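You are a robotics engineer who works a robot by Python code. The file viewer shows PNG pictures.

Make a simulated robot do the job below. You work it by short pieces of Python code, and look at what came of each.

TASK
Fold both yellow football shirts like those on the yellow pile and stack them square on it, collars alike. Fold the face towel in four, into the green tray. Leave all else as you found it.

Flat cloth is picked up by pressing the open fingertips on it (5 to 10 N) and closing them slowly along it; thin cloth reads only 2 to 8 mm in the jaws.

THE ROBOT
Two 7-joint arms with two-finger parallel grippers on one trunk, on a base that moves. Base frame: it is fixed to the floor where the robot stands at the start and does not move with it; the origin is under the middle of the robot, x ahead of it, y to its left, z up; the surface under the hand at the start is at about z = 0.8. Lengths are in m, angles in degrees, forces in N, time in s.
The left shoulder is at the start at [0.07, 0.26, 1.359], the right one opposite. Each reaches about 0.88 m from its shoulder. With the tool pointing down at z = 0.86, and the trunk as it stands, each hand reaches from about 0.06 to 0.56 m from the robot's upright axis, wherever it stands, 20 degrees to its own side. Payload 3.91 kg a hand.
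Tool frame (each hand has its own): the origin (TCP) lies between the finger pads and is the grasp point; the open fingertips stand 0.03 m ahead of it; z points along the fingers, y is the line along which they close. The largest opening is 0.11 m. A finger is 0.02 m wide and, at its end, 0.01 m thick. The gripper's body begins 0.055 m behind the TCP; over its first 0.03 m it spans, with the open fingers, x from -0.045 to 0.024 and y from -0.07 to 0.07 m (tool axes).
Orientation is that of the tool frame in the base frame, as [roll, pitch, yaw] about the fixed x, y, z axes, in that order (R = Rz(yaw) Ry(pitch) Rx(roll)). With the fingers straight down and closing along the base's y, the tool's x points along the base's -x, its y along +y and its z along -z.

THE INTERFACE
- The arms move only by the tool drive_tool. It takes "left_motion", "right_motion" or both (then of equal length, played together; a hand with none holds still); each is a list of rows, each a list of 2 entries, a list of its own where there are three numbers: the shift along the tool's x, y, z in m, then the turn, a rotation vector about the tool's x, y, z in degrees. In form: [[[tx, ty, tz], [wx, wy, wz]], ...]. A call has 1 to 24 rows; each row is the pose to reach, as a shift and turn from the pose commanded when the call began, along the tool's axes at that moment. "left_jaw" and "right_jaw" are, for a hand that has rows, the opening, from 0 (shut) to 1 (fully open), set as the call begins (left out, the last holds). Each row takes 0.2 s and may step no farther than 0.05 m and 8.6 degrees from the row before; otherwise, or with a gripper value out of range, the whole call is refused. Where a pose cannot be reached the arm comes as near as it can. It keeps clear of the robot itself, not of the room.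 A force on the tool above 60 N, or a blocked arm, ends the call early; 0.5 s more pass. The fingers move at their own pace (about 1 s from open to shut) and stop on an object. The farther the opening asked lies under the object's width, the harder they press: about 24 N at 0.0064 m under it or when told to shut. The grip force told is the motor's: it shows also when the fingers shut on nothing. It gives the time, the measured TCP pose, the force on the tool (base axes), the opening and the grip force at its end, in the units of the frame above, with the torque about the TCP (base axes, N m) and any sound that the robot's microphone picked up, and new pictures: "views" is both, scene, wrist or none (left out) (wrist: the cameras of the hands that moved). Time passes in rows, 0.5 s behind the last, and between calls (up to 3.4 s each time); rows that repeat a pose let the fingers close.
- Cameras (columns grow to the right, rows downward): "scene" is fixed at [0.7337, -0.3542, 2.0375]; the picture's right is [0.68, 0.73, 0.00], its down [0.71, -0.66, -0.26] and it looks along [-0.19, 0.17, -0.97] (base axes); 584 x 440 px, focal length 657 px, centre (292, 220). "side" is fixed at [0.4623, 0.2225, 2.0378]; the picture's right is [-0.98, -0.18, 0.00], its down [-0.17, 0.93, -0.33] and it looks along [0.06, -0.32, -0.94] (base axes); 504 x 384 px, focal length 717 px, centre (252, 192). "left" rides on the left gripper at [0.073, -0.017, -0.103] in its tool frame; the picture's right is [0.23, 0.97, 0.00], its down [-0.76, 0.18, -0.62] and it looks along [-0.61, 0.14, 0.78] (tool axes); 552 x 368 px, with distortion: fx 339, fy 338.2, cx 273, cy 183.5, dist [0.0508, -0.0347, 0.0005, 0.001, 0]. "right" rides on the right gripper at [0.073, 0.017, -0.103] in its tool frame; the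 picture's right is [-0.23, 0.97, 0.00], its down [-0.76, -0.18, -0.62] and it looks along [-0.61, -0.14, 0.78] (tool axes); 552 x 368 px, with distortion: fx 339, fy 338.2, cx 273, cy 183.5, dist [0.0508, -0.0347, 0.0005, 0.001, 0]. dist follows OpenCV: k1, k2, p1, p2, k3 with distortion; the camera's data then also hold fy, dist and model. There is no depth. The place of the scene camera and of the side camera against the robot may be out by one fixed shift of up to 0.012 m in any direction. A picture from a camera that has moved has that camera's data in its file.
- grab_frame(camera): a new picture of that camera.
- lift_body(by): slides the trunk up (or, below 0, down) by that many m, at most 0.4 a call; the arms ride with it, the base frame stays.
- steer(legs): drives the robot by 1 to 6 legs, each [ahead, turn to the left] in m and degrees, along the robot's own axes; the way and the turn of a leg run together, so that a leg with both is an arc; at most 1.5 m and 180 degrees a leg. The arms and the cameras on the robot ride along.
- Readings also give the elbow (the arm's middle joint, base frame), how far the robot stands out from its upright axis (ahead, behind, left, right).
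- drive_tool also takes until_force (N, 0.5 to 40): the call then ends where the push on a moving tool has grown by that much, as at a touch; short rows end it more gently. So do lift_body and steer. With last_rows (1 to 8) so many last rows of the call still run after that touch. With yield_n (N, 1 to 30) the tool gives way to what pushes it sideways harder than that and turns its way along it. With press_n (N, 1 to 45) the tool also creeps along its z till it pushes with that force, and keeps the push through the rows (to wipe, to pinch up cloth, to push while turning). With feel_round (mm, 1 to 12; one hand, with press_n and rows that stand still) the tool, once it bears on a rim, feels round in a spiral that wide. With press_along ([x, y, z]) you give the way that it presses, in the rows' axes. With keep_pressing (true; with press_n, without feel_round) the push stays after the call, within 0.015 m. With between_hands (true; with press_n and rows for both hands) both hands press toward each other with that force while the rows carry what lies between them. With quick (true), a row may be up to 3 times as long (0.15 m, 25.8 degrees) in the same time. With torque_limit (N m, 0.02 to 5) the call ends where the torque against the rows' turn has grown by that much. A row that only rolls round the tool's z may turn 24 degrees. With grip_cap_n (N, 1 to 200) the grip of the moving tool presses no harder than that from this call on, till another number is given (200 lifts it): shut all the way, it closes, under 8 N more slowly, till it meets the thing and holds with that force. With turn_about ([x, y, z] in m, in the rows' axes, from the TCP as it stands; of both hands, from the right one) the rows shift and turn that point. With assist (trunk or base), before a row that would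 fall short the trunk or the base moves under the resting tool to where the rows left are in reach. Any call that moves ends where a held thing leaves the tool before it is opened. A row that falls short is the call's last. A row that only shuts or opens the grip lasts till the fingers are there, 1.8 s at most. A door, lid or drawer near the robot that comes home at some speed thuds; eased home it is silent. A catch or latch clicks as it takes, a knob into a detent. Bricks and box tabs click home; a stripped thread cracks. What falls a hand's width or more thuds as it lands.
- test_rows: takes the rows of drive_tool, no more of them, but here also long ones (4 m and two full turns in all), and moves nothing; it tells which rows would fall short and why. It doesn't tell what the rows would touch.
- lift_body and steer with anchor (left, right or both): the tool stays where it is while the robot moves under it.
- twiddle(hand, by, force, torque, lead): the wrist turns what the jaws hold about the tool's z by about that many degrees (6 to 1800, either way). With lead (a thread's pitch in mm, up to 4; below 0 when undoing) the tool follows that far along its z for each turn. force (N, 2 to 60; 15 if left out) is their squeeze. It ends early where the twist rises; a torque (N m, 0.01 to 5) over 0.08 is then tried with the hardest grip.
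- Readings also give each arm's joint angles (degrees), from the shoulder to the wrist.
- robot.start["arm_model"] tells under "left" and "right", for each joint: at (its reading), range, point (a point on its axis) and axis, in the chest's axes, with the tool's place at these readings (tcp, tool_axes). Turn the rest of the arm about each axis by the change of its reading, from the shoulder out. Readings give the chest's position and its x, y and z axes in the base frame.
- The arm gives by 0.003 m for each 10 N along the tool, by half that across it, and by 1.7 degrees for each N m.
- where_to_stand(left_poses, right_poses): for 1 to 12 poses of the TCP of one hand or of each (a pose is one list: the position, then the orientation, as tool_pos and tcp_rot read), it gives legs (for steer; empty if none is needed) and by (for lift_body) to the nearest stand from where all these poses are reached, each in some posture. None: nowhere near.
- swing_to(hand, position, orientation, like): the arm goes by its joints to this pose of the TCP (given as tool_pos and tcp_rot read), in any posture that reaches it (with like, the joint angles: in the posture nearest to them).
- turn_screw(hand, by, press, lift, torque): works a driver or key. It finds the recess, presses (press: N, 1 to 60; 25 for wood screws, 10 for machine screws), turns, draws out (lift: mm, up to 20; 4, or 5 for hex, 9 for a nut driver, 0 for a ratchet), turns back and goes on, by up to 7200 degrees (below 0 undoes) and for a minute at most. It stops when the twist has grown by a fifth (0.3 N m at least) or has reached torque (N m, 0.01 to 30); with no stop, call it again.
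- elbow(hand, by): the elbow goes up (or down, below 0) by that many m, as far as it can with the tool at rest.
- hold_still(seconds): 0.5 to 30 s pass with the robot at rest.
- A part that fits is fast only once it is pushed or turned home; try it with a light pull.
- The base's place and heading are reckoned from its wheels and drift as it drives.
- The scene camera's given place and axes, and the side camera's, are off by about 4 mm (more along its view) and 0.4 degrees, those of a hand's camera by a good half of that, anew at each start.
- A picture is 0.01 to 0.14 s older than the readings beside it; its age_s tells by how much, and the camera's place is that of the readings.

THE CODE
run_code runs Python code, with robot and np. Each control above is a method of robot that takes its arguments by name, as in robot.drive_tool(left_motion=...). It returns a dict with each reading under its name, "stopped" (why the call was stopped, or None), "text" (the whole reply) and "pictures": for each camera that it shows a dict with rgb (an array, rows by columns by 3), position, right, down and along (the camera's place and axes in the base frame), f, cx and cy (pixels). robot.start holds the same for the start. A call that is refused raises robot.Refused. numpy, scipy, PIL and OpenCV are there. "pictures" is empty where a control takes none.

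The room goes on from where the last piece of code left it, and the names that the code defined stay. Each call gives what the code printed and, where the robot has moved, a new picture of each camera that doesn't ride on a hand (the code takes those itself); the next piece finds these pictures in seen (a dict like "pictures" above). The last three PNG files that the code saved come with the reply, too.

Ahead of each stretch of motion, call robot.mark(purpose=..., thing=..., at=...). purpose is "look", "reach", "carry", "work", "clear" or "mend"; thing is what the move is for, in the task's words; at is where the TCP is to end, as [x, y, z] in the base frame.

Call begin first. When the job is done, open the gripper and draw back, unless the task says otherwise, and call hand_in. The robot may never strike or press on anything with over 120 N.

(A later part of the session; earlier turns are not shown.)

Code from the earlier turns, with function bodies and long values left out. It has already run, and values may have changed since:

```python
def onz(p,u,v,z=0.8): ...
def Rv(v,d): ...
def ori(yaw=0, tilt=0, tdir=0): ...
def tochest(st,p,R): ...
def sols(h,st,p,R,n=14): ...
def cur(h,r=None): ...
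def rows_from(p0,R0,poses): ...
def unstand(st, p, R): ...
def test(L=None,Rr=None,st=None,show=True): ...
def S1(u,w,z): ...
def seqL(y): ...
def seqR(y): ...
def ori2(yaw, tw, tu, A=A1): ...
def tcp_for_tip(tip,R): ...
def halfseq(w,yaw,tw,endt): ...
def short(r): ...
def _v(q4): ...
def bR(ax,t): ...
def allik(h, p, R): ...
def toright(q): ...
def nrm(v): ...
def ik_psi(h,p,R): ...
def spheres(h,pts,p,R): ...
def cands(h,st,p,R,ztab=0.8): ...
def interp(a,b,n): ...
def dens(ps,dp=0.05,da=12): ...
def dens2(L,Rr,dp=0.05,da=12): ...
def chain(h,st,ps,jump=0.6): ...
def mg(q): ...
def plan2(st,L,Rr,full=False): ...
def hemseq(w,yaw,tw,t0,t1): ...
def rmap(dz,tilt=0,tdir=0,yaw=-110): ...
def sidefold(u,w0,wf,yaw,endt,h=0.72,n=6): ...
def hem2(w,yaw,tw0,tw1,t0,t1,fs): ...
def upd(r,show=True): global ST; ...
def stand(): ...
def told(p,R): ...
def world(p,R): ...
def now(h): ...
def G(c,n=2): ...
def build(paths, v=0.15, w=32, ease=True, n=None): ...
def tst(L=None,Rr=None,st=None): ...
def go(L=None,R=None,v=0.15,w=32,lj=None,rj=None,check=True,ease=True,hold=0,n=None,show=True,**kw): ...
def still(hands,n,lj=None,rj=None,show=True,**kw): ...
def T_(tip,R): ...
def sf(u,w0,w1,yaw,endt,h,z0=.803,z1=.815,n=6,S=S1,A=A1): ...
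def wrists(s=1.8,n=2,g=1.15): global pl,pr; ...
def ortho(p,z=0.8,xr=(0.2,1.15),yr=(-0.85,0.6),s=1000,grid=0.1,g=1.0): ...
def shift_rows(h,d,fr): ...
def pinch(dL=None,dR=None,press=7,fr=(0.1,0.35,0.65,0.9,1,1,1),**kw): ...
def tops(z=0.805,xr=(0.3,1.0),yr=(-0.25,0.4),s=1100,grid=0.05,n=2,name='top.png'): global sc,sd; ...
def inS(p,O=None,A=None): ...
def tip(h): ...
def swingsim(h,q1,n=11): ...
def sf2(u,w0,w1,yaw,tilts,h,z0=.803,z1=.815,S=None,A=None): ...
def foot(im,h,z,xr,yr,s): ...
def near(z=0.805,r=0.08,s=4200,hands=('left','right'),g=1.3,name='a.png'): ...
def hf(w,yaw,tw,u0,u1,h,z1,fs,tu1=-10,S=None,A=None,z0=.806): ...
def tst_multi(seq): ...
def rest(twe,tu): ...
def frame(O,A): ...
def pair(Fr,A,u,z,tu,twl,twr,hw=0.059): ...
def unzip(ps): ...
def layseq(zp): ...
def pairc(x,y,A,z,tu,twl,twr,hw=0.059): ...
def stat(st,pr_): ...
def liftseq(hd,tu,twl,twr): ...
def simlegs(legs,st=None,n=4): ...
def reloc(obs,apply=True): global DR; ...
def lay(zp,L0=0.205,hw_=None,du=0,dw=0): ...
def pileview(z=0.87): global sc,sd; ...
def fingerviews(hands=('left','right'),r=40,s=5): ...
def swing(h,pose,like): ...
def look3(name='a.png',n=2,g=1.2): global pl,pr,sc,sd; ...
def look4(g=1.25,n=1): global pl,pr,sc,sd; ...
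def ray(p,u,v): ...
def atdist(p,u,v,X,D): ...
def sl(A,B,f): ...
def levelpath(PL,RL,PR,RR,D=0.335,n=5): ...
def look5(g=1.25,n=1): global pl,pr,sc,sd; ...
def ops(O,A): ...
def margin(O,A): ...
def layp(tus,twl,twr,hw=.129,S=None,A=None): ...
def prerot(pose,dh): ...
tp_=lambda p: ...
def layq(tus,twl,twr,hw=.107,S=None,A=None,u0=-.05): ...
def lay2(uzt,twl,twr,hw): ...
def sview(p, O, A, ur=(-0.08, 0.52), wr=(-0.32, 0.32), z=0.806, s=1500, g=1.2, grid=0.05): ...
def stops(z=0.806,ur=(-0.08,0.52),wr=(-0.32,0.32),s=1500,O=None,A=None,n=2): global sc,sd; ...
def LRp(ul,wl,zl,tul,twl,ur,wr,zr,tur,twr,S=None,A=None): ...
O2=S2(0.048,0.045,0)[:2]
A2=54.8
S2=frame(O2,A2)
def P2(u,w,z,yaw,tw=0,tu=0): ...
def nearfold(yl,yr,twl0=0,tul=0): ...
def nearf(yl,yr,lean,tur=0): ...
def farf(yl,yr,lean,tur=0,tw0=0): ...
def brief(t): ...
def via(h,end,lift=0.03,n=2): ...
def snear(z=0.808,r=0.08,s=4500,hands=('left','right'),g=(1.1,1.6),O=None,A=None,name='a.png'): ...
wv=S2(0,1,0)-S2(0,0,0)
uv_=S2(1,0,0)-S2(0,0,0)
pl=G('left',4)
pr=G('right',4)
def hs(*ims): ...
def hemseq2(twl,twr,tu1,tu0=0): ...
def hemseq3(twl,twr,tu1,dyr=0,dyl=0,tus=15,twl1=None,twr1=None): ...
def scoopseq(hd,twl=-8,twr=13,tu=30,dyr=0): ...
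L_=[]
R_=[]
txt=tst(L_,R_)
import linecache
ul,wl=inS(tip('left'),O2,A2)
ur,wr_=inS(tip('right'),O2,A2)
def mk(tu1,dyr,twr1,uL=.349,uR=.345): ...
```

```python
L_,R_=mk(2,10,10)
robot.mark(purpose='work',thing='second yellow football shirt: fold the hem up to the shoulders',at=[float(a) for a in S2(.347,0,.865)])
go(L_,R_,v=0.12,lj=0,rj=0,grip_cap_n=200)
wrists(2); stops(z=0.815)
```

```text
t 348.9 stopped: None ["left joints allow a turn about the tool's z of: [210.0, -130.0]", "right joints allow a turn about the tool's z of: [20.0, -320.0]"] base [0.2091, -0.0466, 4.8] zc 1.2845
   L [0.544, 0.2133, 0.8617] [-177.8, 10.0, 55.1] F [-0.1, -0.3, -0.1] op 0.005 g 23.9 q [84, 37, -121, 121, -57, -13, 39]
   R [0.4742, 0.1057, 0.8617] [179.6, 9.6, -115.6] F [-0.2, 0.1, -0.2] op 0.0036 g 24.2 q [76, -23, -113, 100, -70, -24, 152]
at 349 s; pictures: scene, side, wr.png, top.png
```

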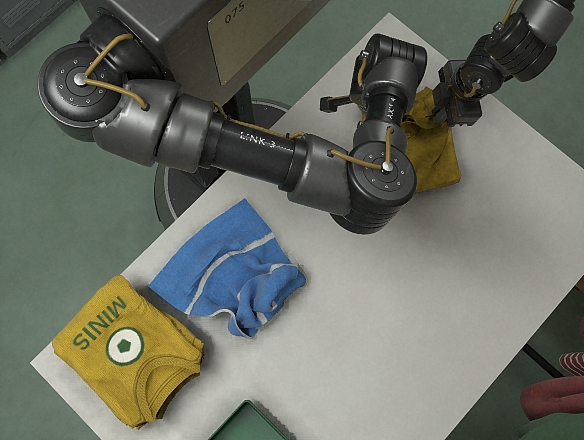

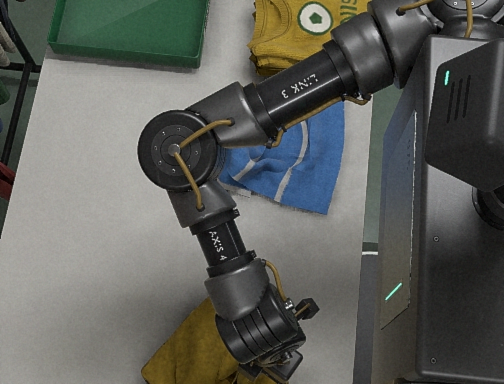

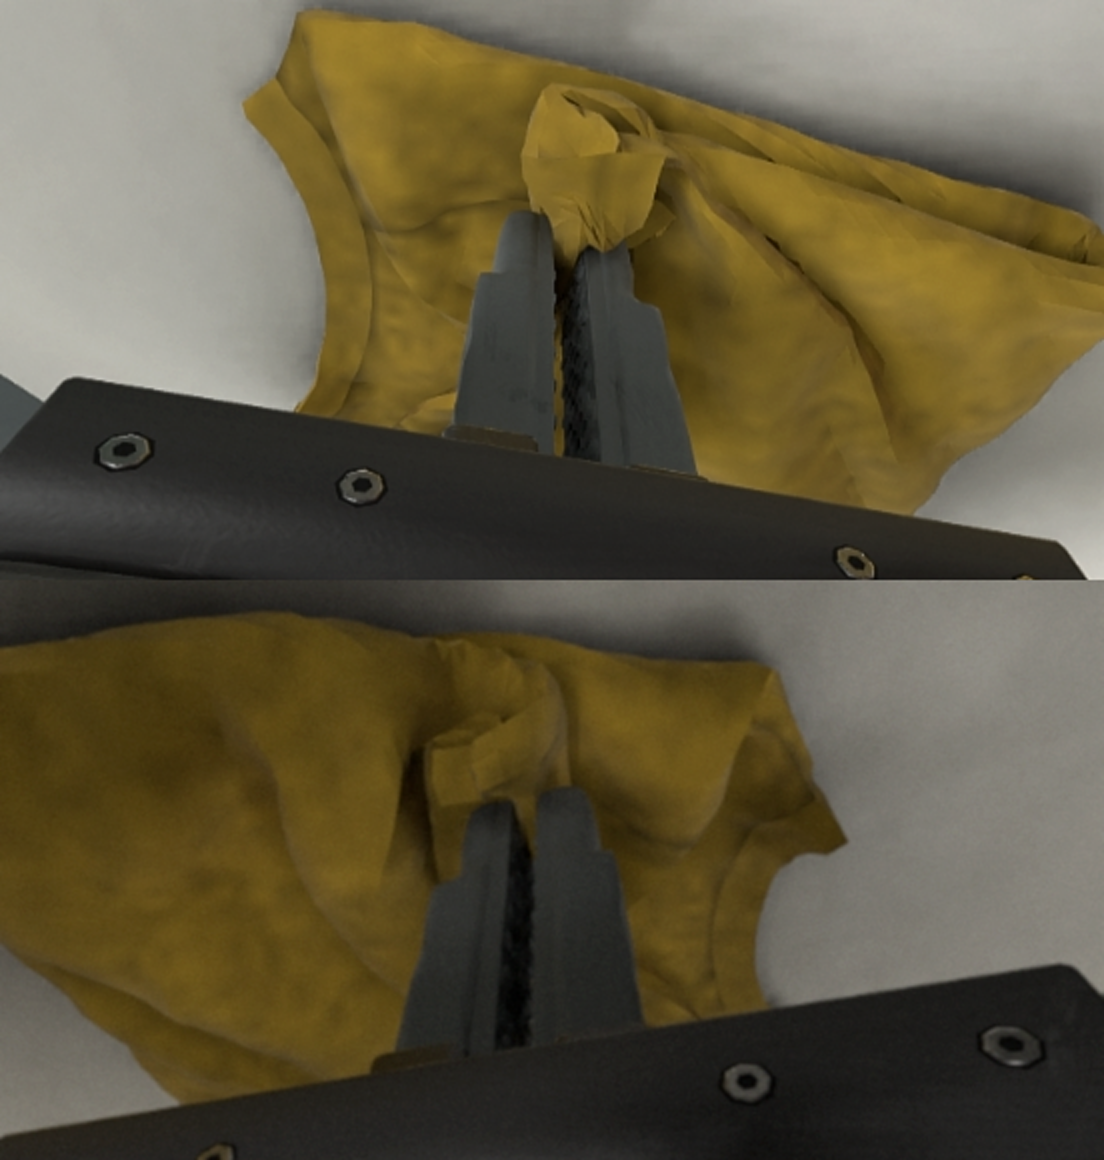

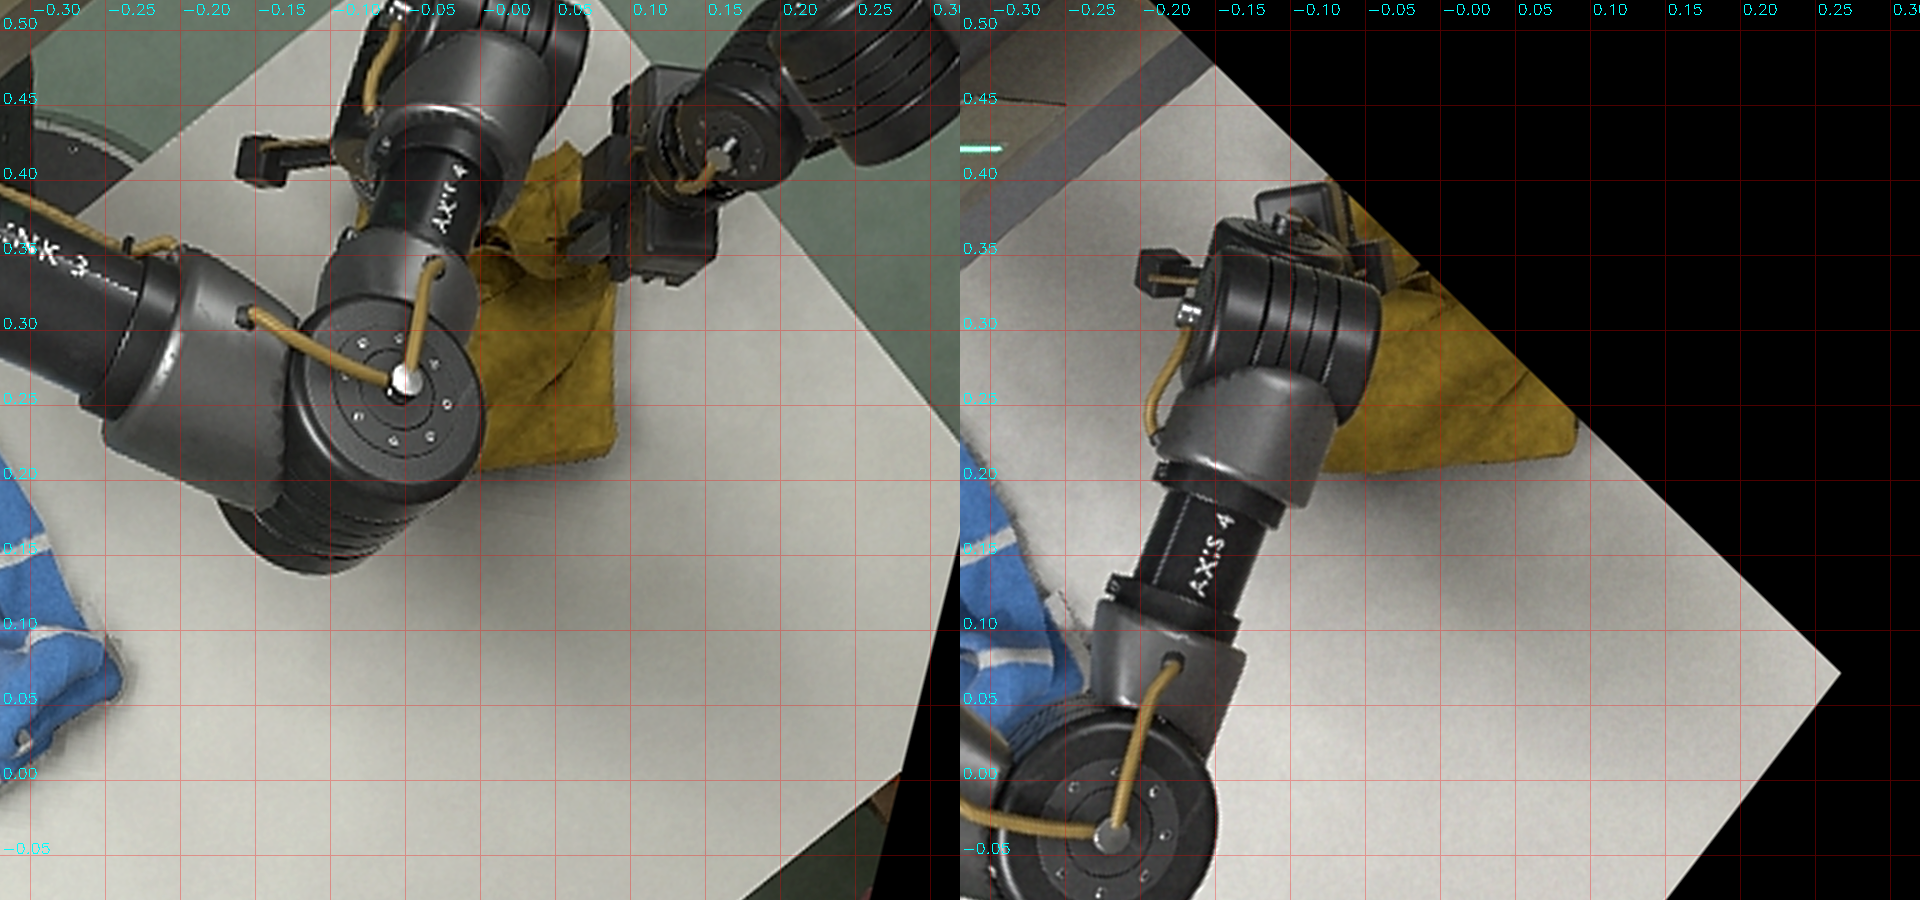

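```python
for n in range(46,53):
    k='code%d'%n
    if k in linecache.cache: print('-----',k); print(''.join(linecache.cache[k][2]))
print(inS(tip('left'),O2,A2),inS(tip('right'),O2,A2),tip('left')[2])
for nm,p,pts in [('L',pl,[(545,85),(520,165),(660,160),(700,200),(300,12),(245,103),(1090,235)]),('R',pr,[(430,745-580),(440,880-580),(445,645-580),(775,668-580),(845,840-580)])]:
    for a in pts:
        print(nm,a,[np.round(inS(onz(p,a[0]/2,a[1]/2,z),O2,A2),3) for z in (.81,.825,.84)])
```

```text
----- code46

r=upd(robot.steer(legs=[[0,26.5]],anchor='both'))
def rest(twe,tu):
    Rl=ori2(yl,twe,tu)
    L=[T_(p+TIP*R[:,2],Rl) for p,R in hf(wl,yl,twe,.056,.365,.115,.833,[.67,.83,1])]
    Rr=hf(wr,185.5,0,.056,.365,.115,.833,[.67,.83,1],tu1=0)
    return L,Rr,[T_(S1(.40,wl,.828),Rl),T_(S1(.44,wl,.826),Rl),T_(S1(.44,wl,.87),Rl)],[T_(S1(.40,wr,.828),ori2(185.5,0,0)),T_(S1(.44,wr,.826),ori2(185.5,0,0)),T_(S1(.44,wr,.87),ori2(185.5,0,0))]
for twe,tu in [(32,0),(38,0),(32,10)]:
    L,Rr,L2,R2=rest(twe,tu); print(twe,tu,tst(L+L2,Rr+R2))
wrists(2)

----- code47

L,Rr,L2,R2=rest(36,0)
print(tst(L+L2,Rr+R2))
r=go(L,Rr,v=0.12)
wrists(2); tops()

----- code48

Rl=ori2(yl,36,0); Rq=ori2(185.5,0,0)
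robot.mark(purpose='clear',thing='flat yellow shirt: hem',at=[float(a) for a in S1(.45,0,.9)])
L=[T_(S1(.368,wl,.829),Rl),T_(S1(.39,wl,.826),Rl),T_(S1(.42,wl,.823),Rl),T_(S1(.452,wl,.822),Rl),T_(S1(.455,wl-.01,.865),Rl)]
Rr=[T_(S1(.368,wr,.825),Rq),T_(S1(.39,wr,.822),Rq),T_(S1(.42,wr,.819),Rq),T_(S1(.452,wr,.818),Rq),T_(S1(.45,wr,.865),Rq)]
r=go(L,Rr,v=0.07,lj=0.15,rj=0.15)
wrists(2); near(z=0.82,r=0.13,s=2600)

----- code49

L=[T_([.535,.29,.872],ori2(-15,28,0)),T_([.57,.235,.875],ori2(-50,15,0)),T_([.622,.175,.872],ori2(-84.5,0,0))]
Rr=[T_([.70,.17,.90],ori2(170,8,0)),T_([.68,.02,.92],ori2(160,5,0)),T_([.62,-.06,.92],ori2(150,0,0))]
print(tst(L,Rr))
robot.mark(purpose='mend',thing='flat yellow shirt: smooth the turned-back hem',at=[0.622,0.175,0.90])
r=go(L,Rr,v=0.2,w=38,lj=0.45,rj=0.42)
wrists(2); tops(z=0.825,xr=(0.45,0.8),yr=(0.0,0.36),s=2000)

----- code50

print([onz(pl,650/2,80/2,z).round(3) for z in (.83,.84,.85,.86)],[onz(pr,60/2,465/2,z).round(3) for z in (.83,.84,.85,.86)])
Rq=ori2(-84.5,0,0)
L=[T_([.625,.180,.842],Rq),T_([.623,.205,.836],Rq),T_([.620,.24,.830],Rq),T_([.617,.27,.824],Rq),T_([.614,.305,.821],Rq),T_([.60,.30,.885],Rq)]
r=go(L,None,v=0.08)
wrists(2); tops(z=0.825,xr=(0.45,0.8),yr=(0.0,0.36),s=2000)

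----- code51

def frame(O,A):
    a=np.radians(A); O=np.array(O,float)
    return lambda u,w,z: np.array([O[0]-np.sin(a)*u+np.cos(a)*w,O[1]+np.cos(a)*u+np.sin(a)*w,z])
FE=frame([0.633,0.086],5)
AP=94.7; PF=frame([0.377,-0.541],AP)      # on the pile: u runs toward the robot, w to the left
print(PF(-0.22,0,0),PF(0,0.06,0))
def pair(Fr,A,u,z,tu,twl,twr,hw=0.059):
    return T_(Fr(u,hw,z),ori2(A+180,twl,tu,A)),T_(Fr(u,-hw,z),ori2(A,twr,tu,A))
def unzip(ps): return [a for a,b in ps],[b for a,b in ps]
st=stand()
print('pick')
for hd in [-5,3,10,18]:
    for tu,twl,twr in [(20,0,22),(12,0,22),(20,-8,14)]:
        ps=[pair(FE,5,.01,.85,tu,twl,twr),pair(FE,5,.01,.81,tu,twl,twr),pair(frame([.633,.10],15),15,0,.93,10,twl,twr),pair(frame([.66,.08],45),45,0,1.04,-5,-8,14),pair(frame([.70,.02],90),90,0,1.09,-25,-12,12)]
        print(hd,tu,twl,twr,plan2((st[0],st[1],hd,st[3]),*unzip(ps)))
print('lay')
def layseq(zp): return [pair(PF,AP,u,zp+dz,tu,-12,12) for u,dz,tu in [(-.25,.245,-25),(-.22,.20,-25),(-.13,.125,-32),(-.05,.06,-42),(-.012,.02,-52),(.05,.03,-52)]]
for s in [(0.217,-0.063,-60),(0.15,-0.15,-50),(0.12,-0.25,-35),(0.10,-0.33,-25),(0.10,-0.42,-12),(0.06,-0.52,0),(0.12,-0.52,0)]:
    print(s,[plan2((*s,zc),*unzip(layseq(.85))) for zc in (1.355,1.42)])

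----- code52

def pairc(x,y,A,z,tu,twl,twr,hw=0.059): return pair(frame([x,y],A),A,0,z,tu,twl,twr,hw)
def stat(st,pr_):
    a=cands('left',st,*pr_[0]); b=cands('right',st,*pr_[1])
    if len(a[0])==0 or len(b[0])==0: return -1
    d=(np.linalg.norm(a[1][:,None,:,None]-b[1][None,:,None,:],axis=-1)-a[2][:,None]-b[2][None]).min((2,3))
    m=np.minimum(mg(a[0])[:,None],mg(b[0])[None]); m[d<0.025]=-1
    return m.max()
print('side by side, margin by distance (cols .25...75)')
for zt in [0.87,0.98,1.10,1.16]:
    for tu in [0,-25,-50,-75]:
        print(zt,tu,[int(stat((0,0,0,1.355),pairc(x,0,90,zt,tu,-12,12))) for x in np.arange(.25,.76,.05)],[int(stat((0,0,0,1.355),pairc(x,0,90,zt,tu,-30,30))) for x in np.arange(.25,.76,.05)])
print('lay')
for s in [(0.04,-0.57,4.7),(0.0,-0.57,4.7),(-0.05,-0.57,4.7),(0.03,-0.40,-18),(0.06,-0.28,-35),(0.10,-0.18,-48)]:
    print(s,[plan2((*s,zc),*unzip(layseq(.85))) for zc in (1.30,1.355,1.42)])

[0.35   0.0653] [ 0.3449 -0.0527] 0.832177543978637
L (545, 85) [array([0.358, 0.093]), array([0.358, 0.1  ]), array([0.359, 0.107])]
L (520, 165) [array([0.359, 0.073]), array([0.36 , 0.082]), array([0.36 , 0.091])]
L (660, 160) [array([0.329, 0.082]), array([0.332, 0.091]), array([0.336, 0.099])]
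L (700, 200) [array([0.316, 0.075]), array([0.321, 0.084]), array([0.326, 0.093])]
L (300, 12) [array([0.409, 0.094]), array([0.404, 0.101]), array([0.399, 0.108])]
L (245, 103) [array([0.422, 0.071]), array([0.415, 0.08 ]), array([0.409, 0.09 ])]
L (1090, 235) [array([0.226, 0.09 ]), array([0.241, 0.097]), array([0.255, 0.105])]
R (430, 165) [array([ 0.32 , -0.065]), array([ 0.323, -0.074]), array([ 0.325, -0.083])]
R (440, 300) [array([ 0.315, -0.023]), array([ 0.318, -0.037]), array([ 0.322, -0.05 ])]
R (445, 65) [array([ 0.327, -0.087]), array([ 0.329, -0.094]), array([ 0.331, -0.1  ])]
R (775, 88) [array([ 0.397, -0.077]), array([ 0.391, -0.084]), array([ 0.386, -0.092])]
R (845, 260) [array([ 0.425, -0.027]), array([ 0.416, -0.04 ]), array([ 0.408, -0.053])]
at 349 s; pictures: none, as the robot has not moved
```

```python
def sweep(tue,dyr,twr,uend=.425):
    L=[];R=[]
    for u,z,f in [(.352,.830,.05),(.372,.828,.35),(.397,.825,.7),(uend,.823,1),(uend,.865,1)]:
        L.append(P2(u+.004,.064,z,A2+180,-10,2+(tue-2)*f)); R.append(P2(u-.003,-.053,z,A2+dyr,twr,2+(tue-2)*f))
    return L,R
for a in [(15,10,10),(20,10,10),(25,10,10),(20,8,12)]:
    print(a,tst(*sweep(*a)))
```

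```text
(15, 10, 10) every row is in reach
(20, 10, 10) every row is in reach
(25, 10, 10) every row is in reach
(20, 8, 12) every row is in reach
at 349 s; pictures: scene, side
```

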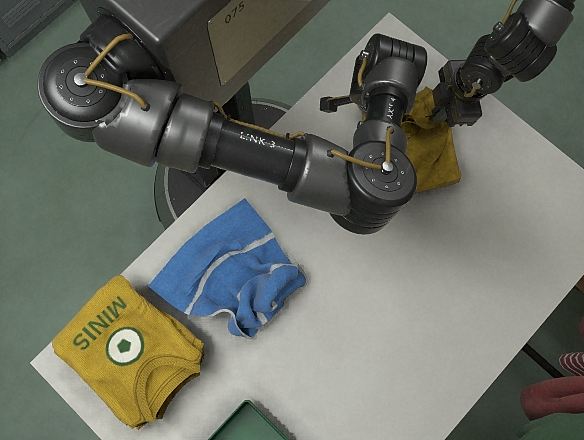

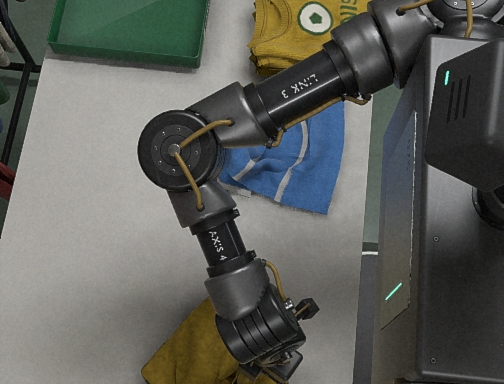

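```python
L,R=sweep(16,10,10)
robot.mark(purpose='clear',thing='second yellow football shirt: let go of the hem and smooth it',at=[float(a) for a in S2(.42,0,.895)])
r=go(L,R,v=0.06,lj=0.15,rj=0.15)
wrists(2); snear(z=0.822,O=O2,A=A2)
```

```text
t 351.9 stopped: None ["left joints allow a turn about the tool's z of: [220.0, -120.0]", "right joints allow a turn about the tool's z of: [20.0, -320.0]"] base [0.2091, -0.0466, 4.8] zc 1.2849
   L [0.4841, 0.254, 0.8936] [-163.9, 9.6, 57.6] F [0.3, -0.4, -0.6] op 0.0158 g 0.0 q [88, 38, -124, 129, -65, -4, 48]
   R [0.4163, 0.146, 0.8936] [165.6, 12.5, -117.9] F [-0.5, -0.2, -0.9] op 0.0165 g 0.0 q [69, -21, -103, 102, -69, -25, 149]
at 352 s; pictures: scene, side, wr.png, a.png
```

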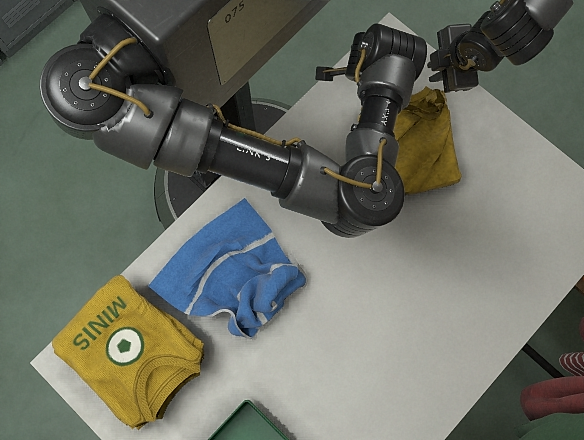

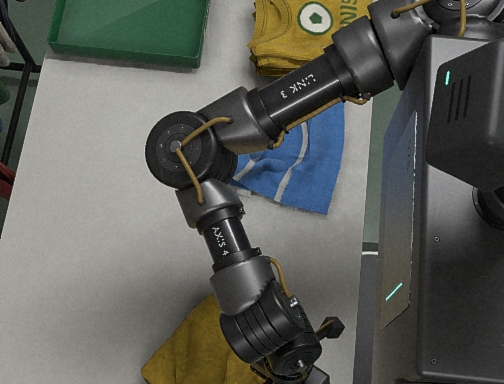

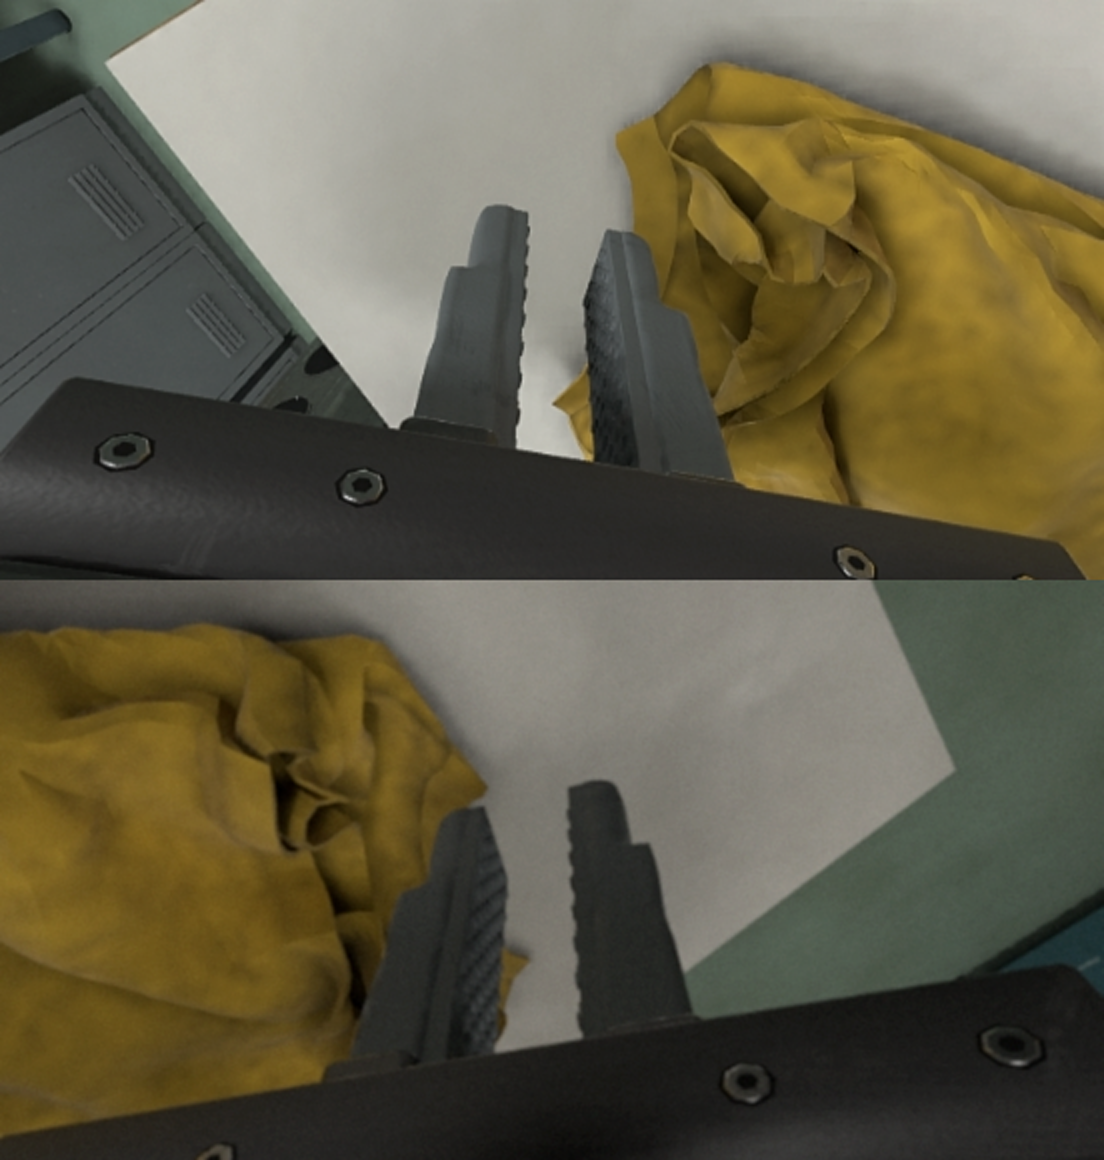

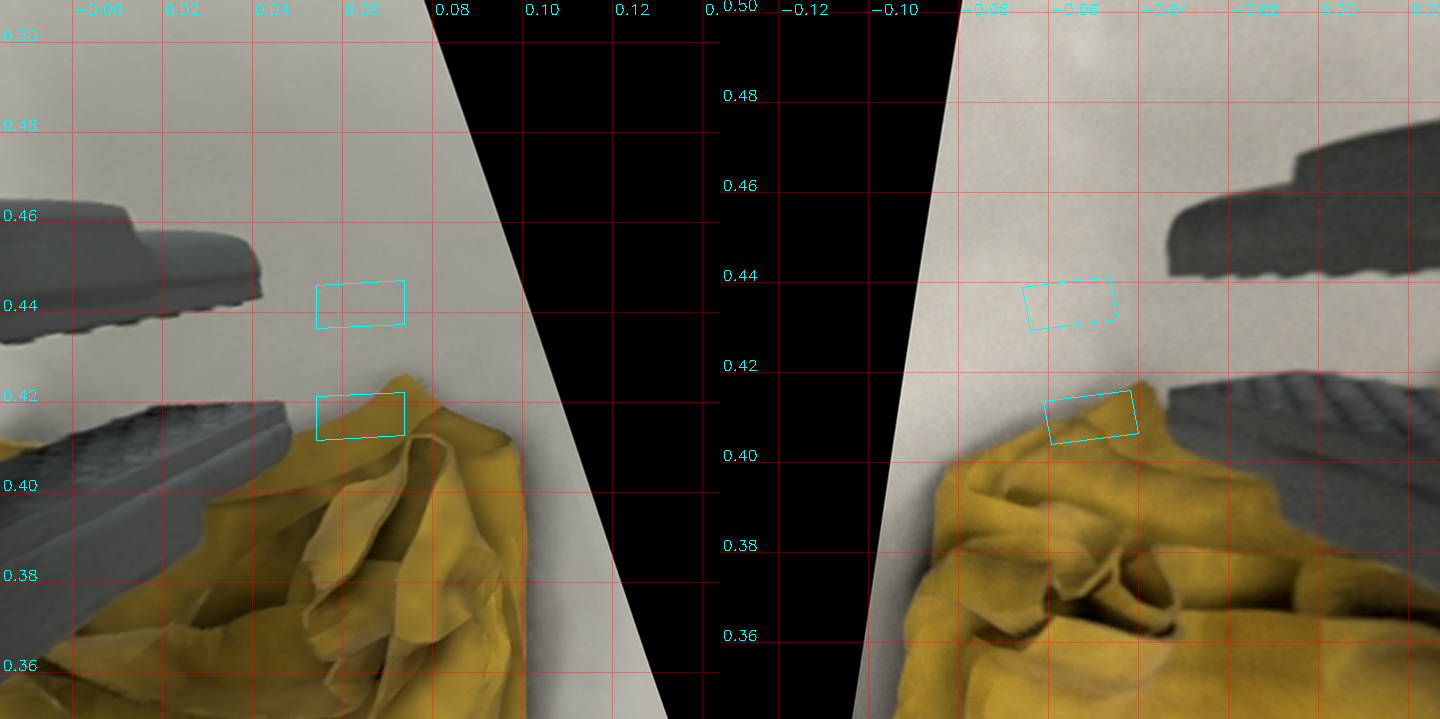

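```python
stops(z=0.815,ur=(0.12,0.48),wr=(-0.16,0.16),s=2600)
AF=A2+4
FE2=frame(S2(.211,0.002,0)[:2],AF)
st=stand()
for tu,twl,twr in [(30,-8,13),(30,-10,11)]:
    pre=pair(FE2,AF,-.004,.86,tu,twl,twr)
    mid=pair(FE2,AF,.09,.895,24,-9,12,0.061)
    c=FE2(.034,0,0); e=np.array(st[:2])+0.56*np.array([np.cos(np.radians(st[2])),np.sin(np.radians(st[2]))])
    ps=[mid,pre,pair(FE2,AF,.017,.819,tu,twl,twr),pair(FE2,AF,.034,.81,tu,twl,twr),pairc(c[0],c[1],AF+3,.90,15,-11,11),pairc((c[0]+e[0])/2,(c[1]+e[1])/2,(AF+90+st[2])/2,1.02,0,-12,12),pairc(e[0],e[1],90+st[2],1.10,-12,-13,13)]
    print(tst(*unzip(ps)),c,e)
```

```text
every row is in reach [0.5891 0.0964 0.    ] [0.7682 0.0011]
every row is in reach [0.5891 0.0964 0.    ] [0.7682 0.0011]
at 352 s; pictures: scene, side, top.png
```

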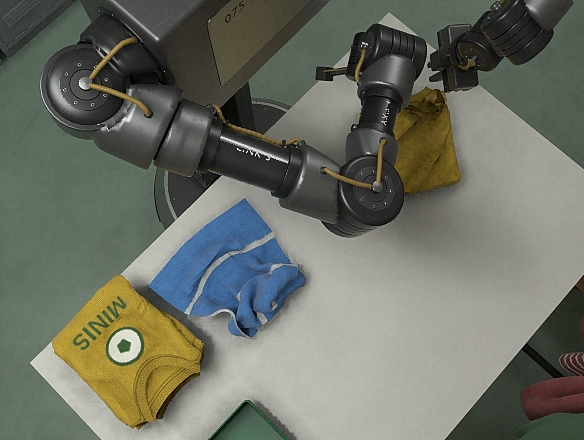

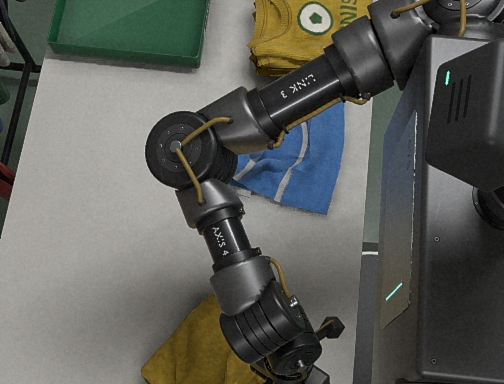

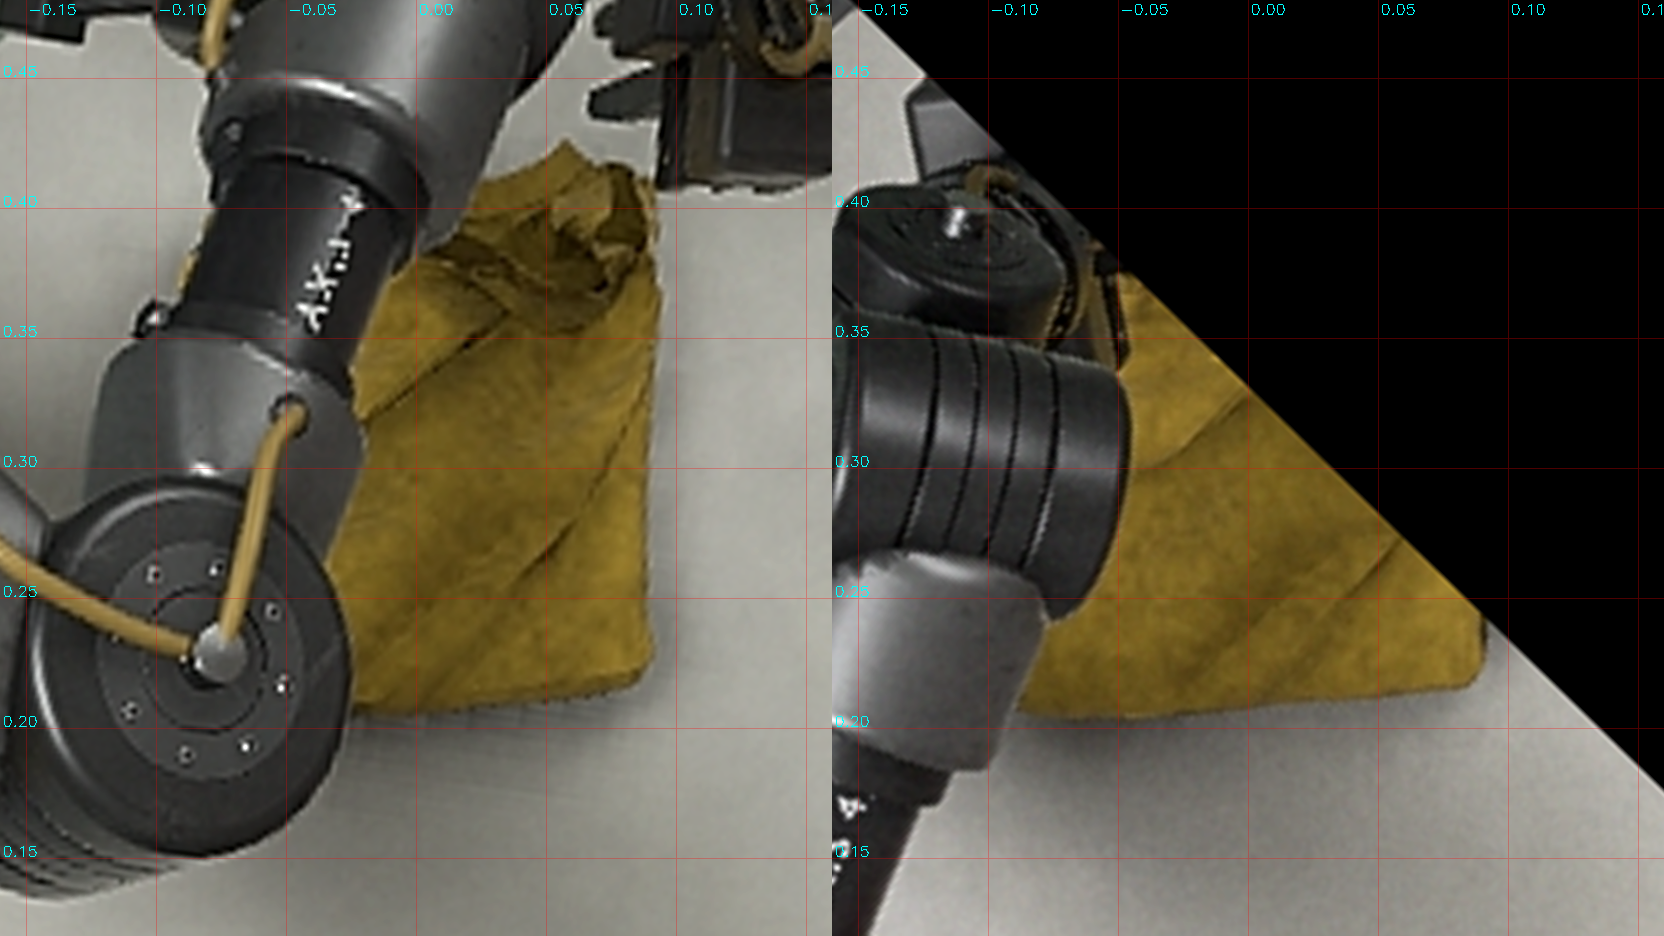

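```python
tu,twl,twr=30,-9,12
FE2=frame(S2(.2095,-0.002,0)[:2],AF)
pre=pair(FE2,AF,.002,.86,tu,twl,twr); mid=pair(FE2,AF,.10,.89,24,-9,12,0.06)
robot.mark(purpose='reach',thing='second yellow football shirt: fold edge',at=[float(a) for a in FE2(0,0,.845)])
r=go(*unzip([mid,pre]),v=0.16,lj=0.47,rj=0.47)
wrists(2); snear(z=0.812,O=O2,A=A2); stops(z=0.815,ur=(0.12,0.48),wr=(-0.16,0.16),s=2600)
```

```text
t 354.3 stopped: None ["left joints allow a turn about the tool's z of: [210.0, -140.0]", "right joints allow a turn about the tool's z of: [60.0, -310.0]"] base [0.2091, -0.0466, 4.8] zc 1.2853
   L [0.6603, 0.1211, 0.8848] [-149.5, 8.0, 63.5] F [-0.2, -0.6, -0.3] op 0.0521 g 0.0 q [87, 0, -127, 69, -76, 34, 31]
   R [0.5938, 0.0104, 0.885] [149.5, 10.1, -127.1] F [-1.5, -0.8, -0.6] op 0.0515 g 0.1 q [69, 14, -95, 98, -58, -1, 118]
at 354 s; pictures: scene, side, wr.png, a.png, top.png
```

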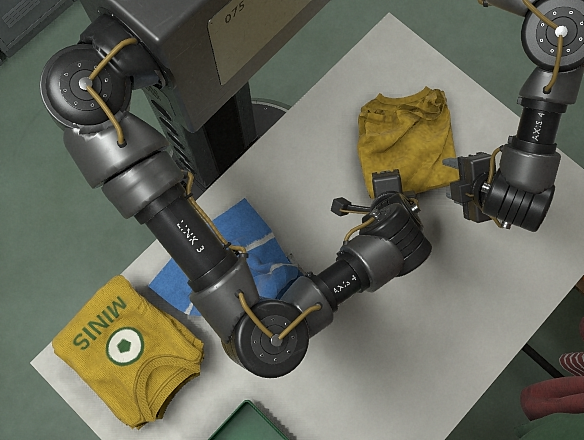

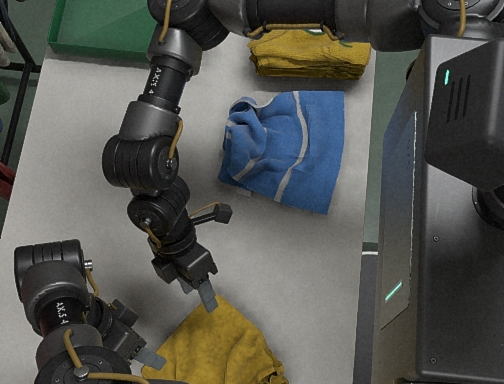

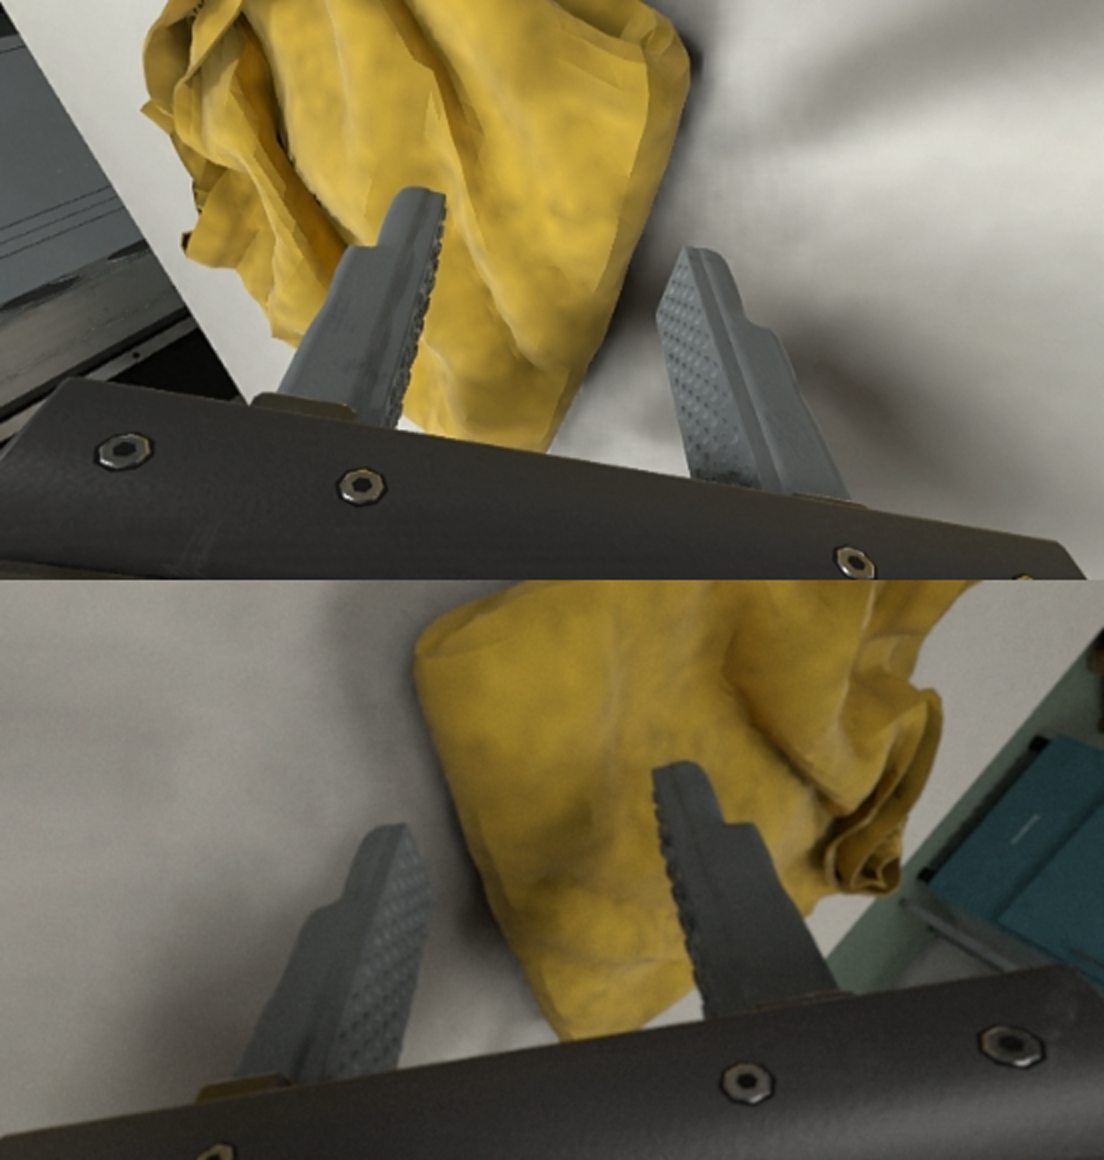

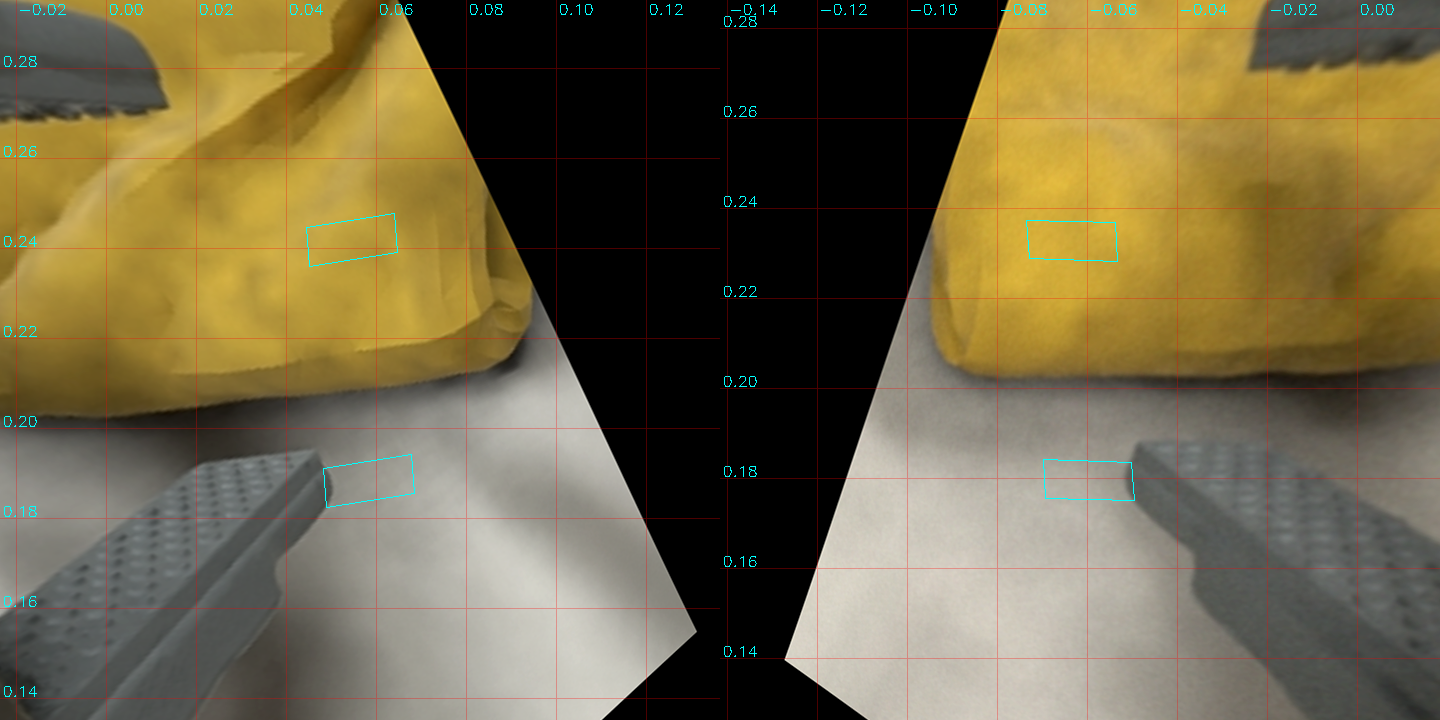

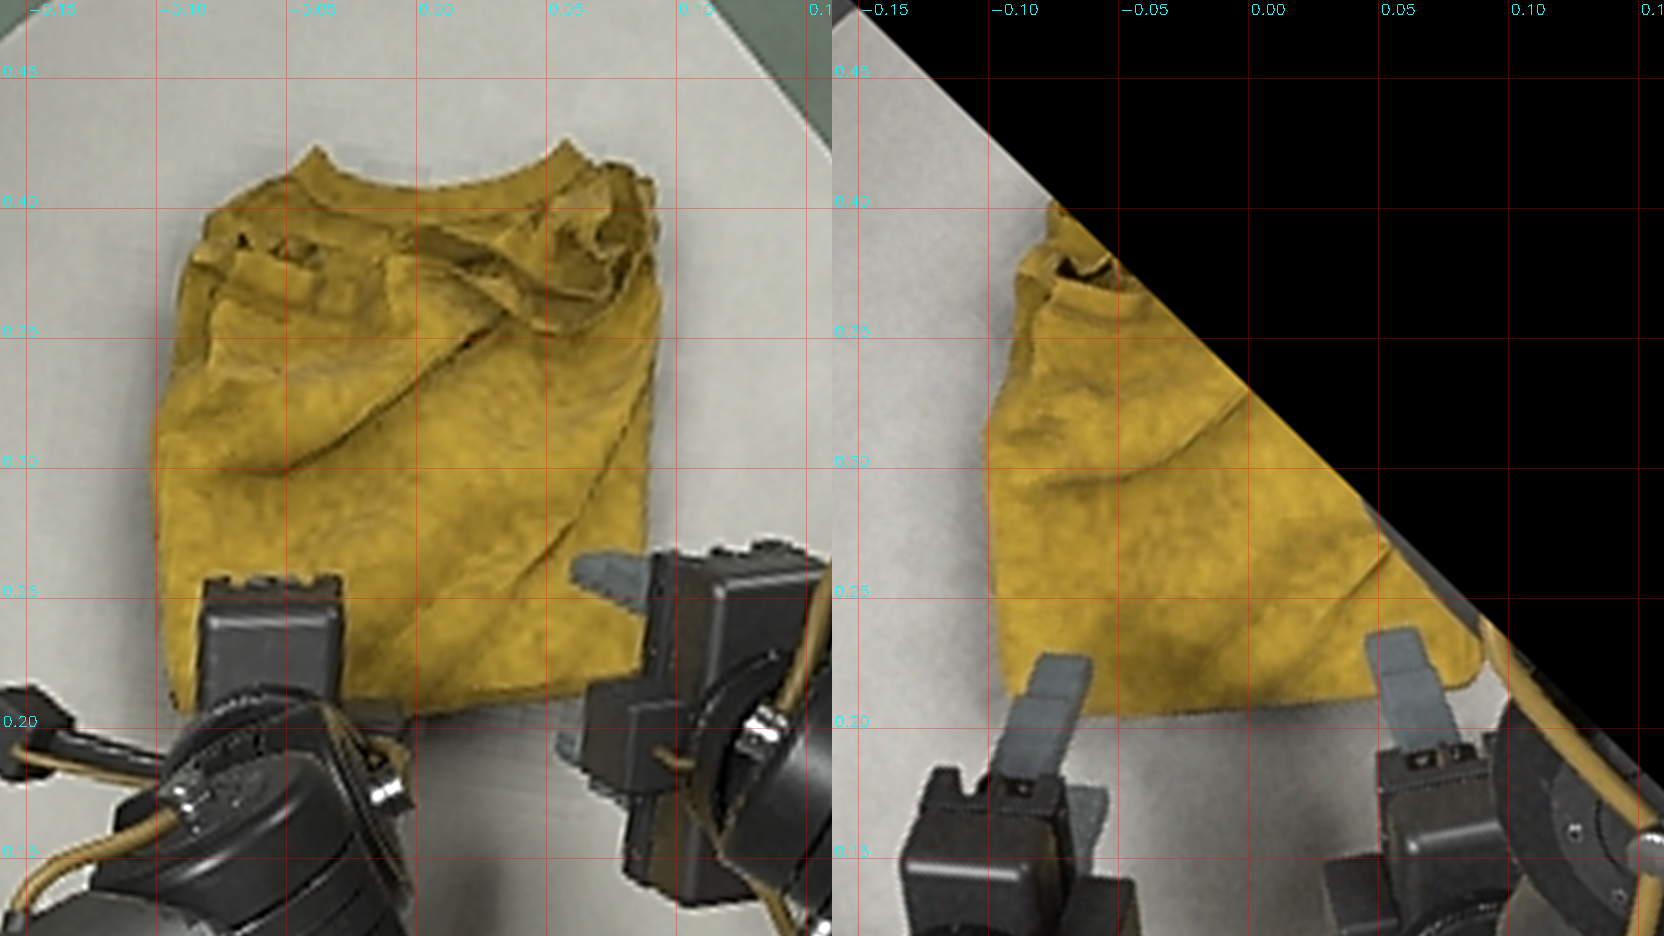

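```python
FE2=frame(S2(.207,-0.001,0)[:2],AF)
a,b,c=pair(FE2,AF,.005,.842,tu,twl,twr),pair(FE2,AF,.010,.828,tu,twl,twr),pair(FE2,AF,.017,.821,tu,twl,twr)
r=go(*unzip([a,b]),n=2,show=False)
r=go(*unzip([c]),n=1,hold=3,press_n=5)
print(tip('left'),tip('right'),inS(tip('left'),O2,A2),inS(tip('right'),O2,A2))
wrists(2)
```

```text
t 356.2 stopped: None ["left joints allow a turn about the tool's z of: [210.0, -140.0]", "right joints allow a turn about the tool's z of: [60.0, -310.0]"] base [0.2091, -0.0466, 4.8] zc 1.2854
   L [0.648, 0.1285, 0.8447] [-150.0, 7.8, 63.2] F [2.3, 0.6, 7.1] op 0.0515 g 0.0 q [83, 0, -128, 68, -73, 30, 32]
   R [0.5831, 0.0192, 0.8447] [149.6, 10.2, -127.2] F [-0.1, -2.8, 6.3] op 0.0512 g 0.0 q [65, 12, -97, 94, -56, -3, 114]
[0.634  0.1331 0.819 ] [0.5748 0.033  0.8192] [0.2293 0.0555] [ 0.2201 -0.0604]
at 356 s; pictures: scene, side, wr.png
```

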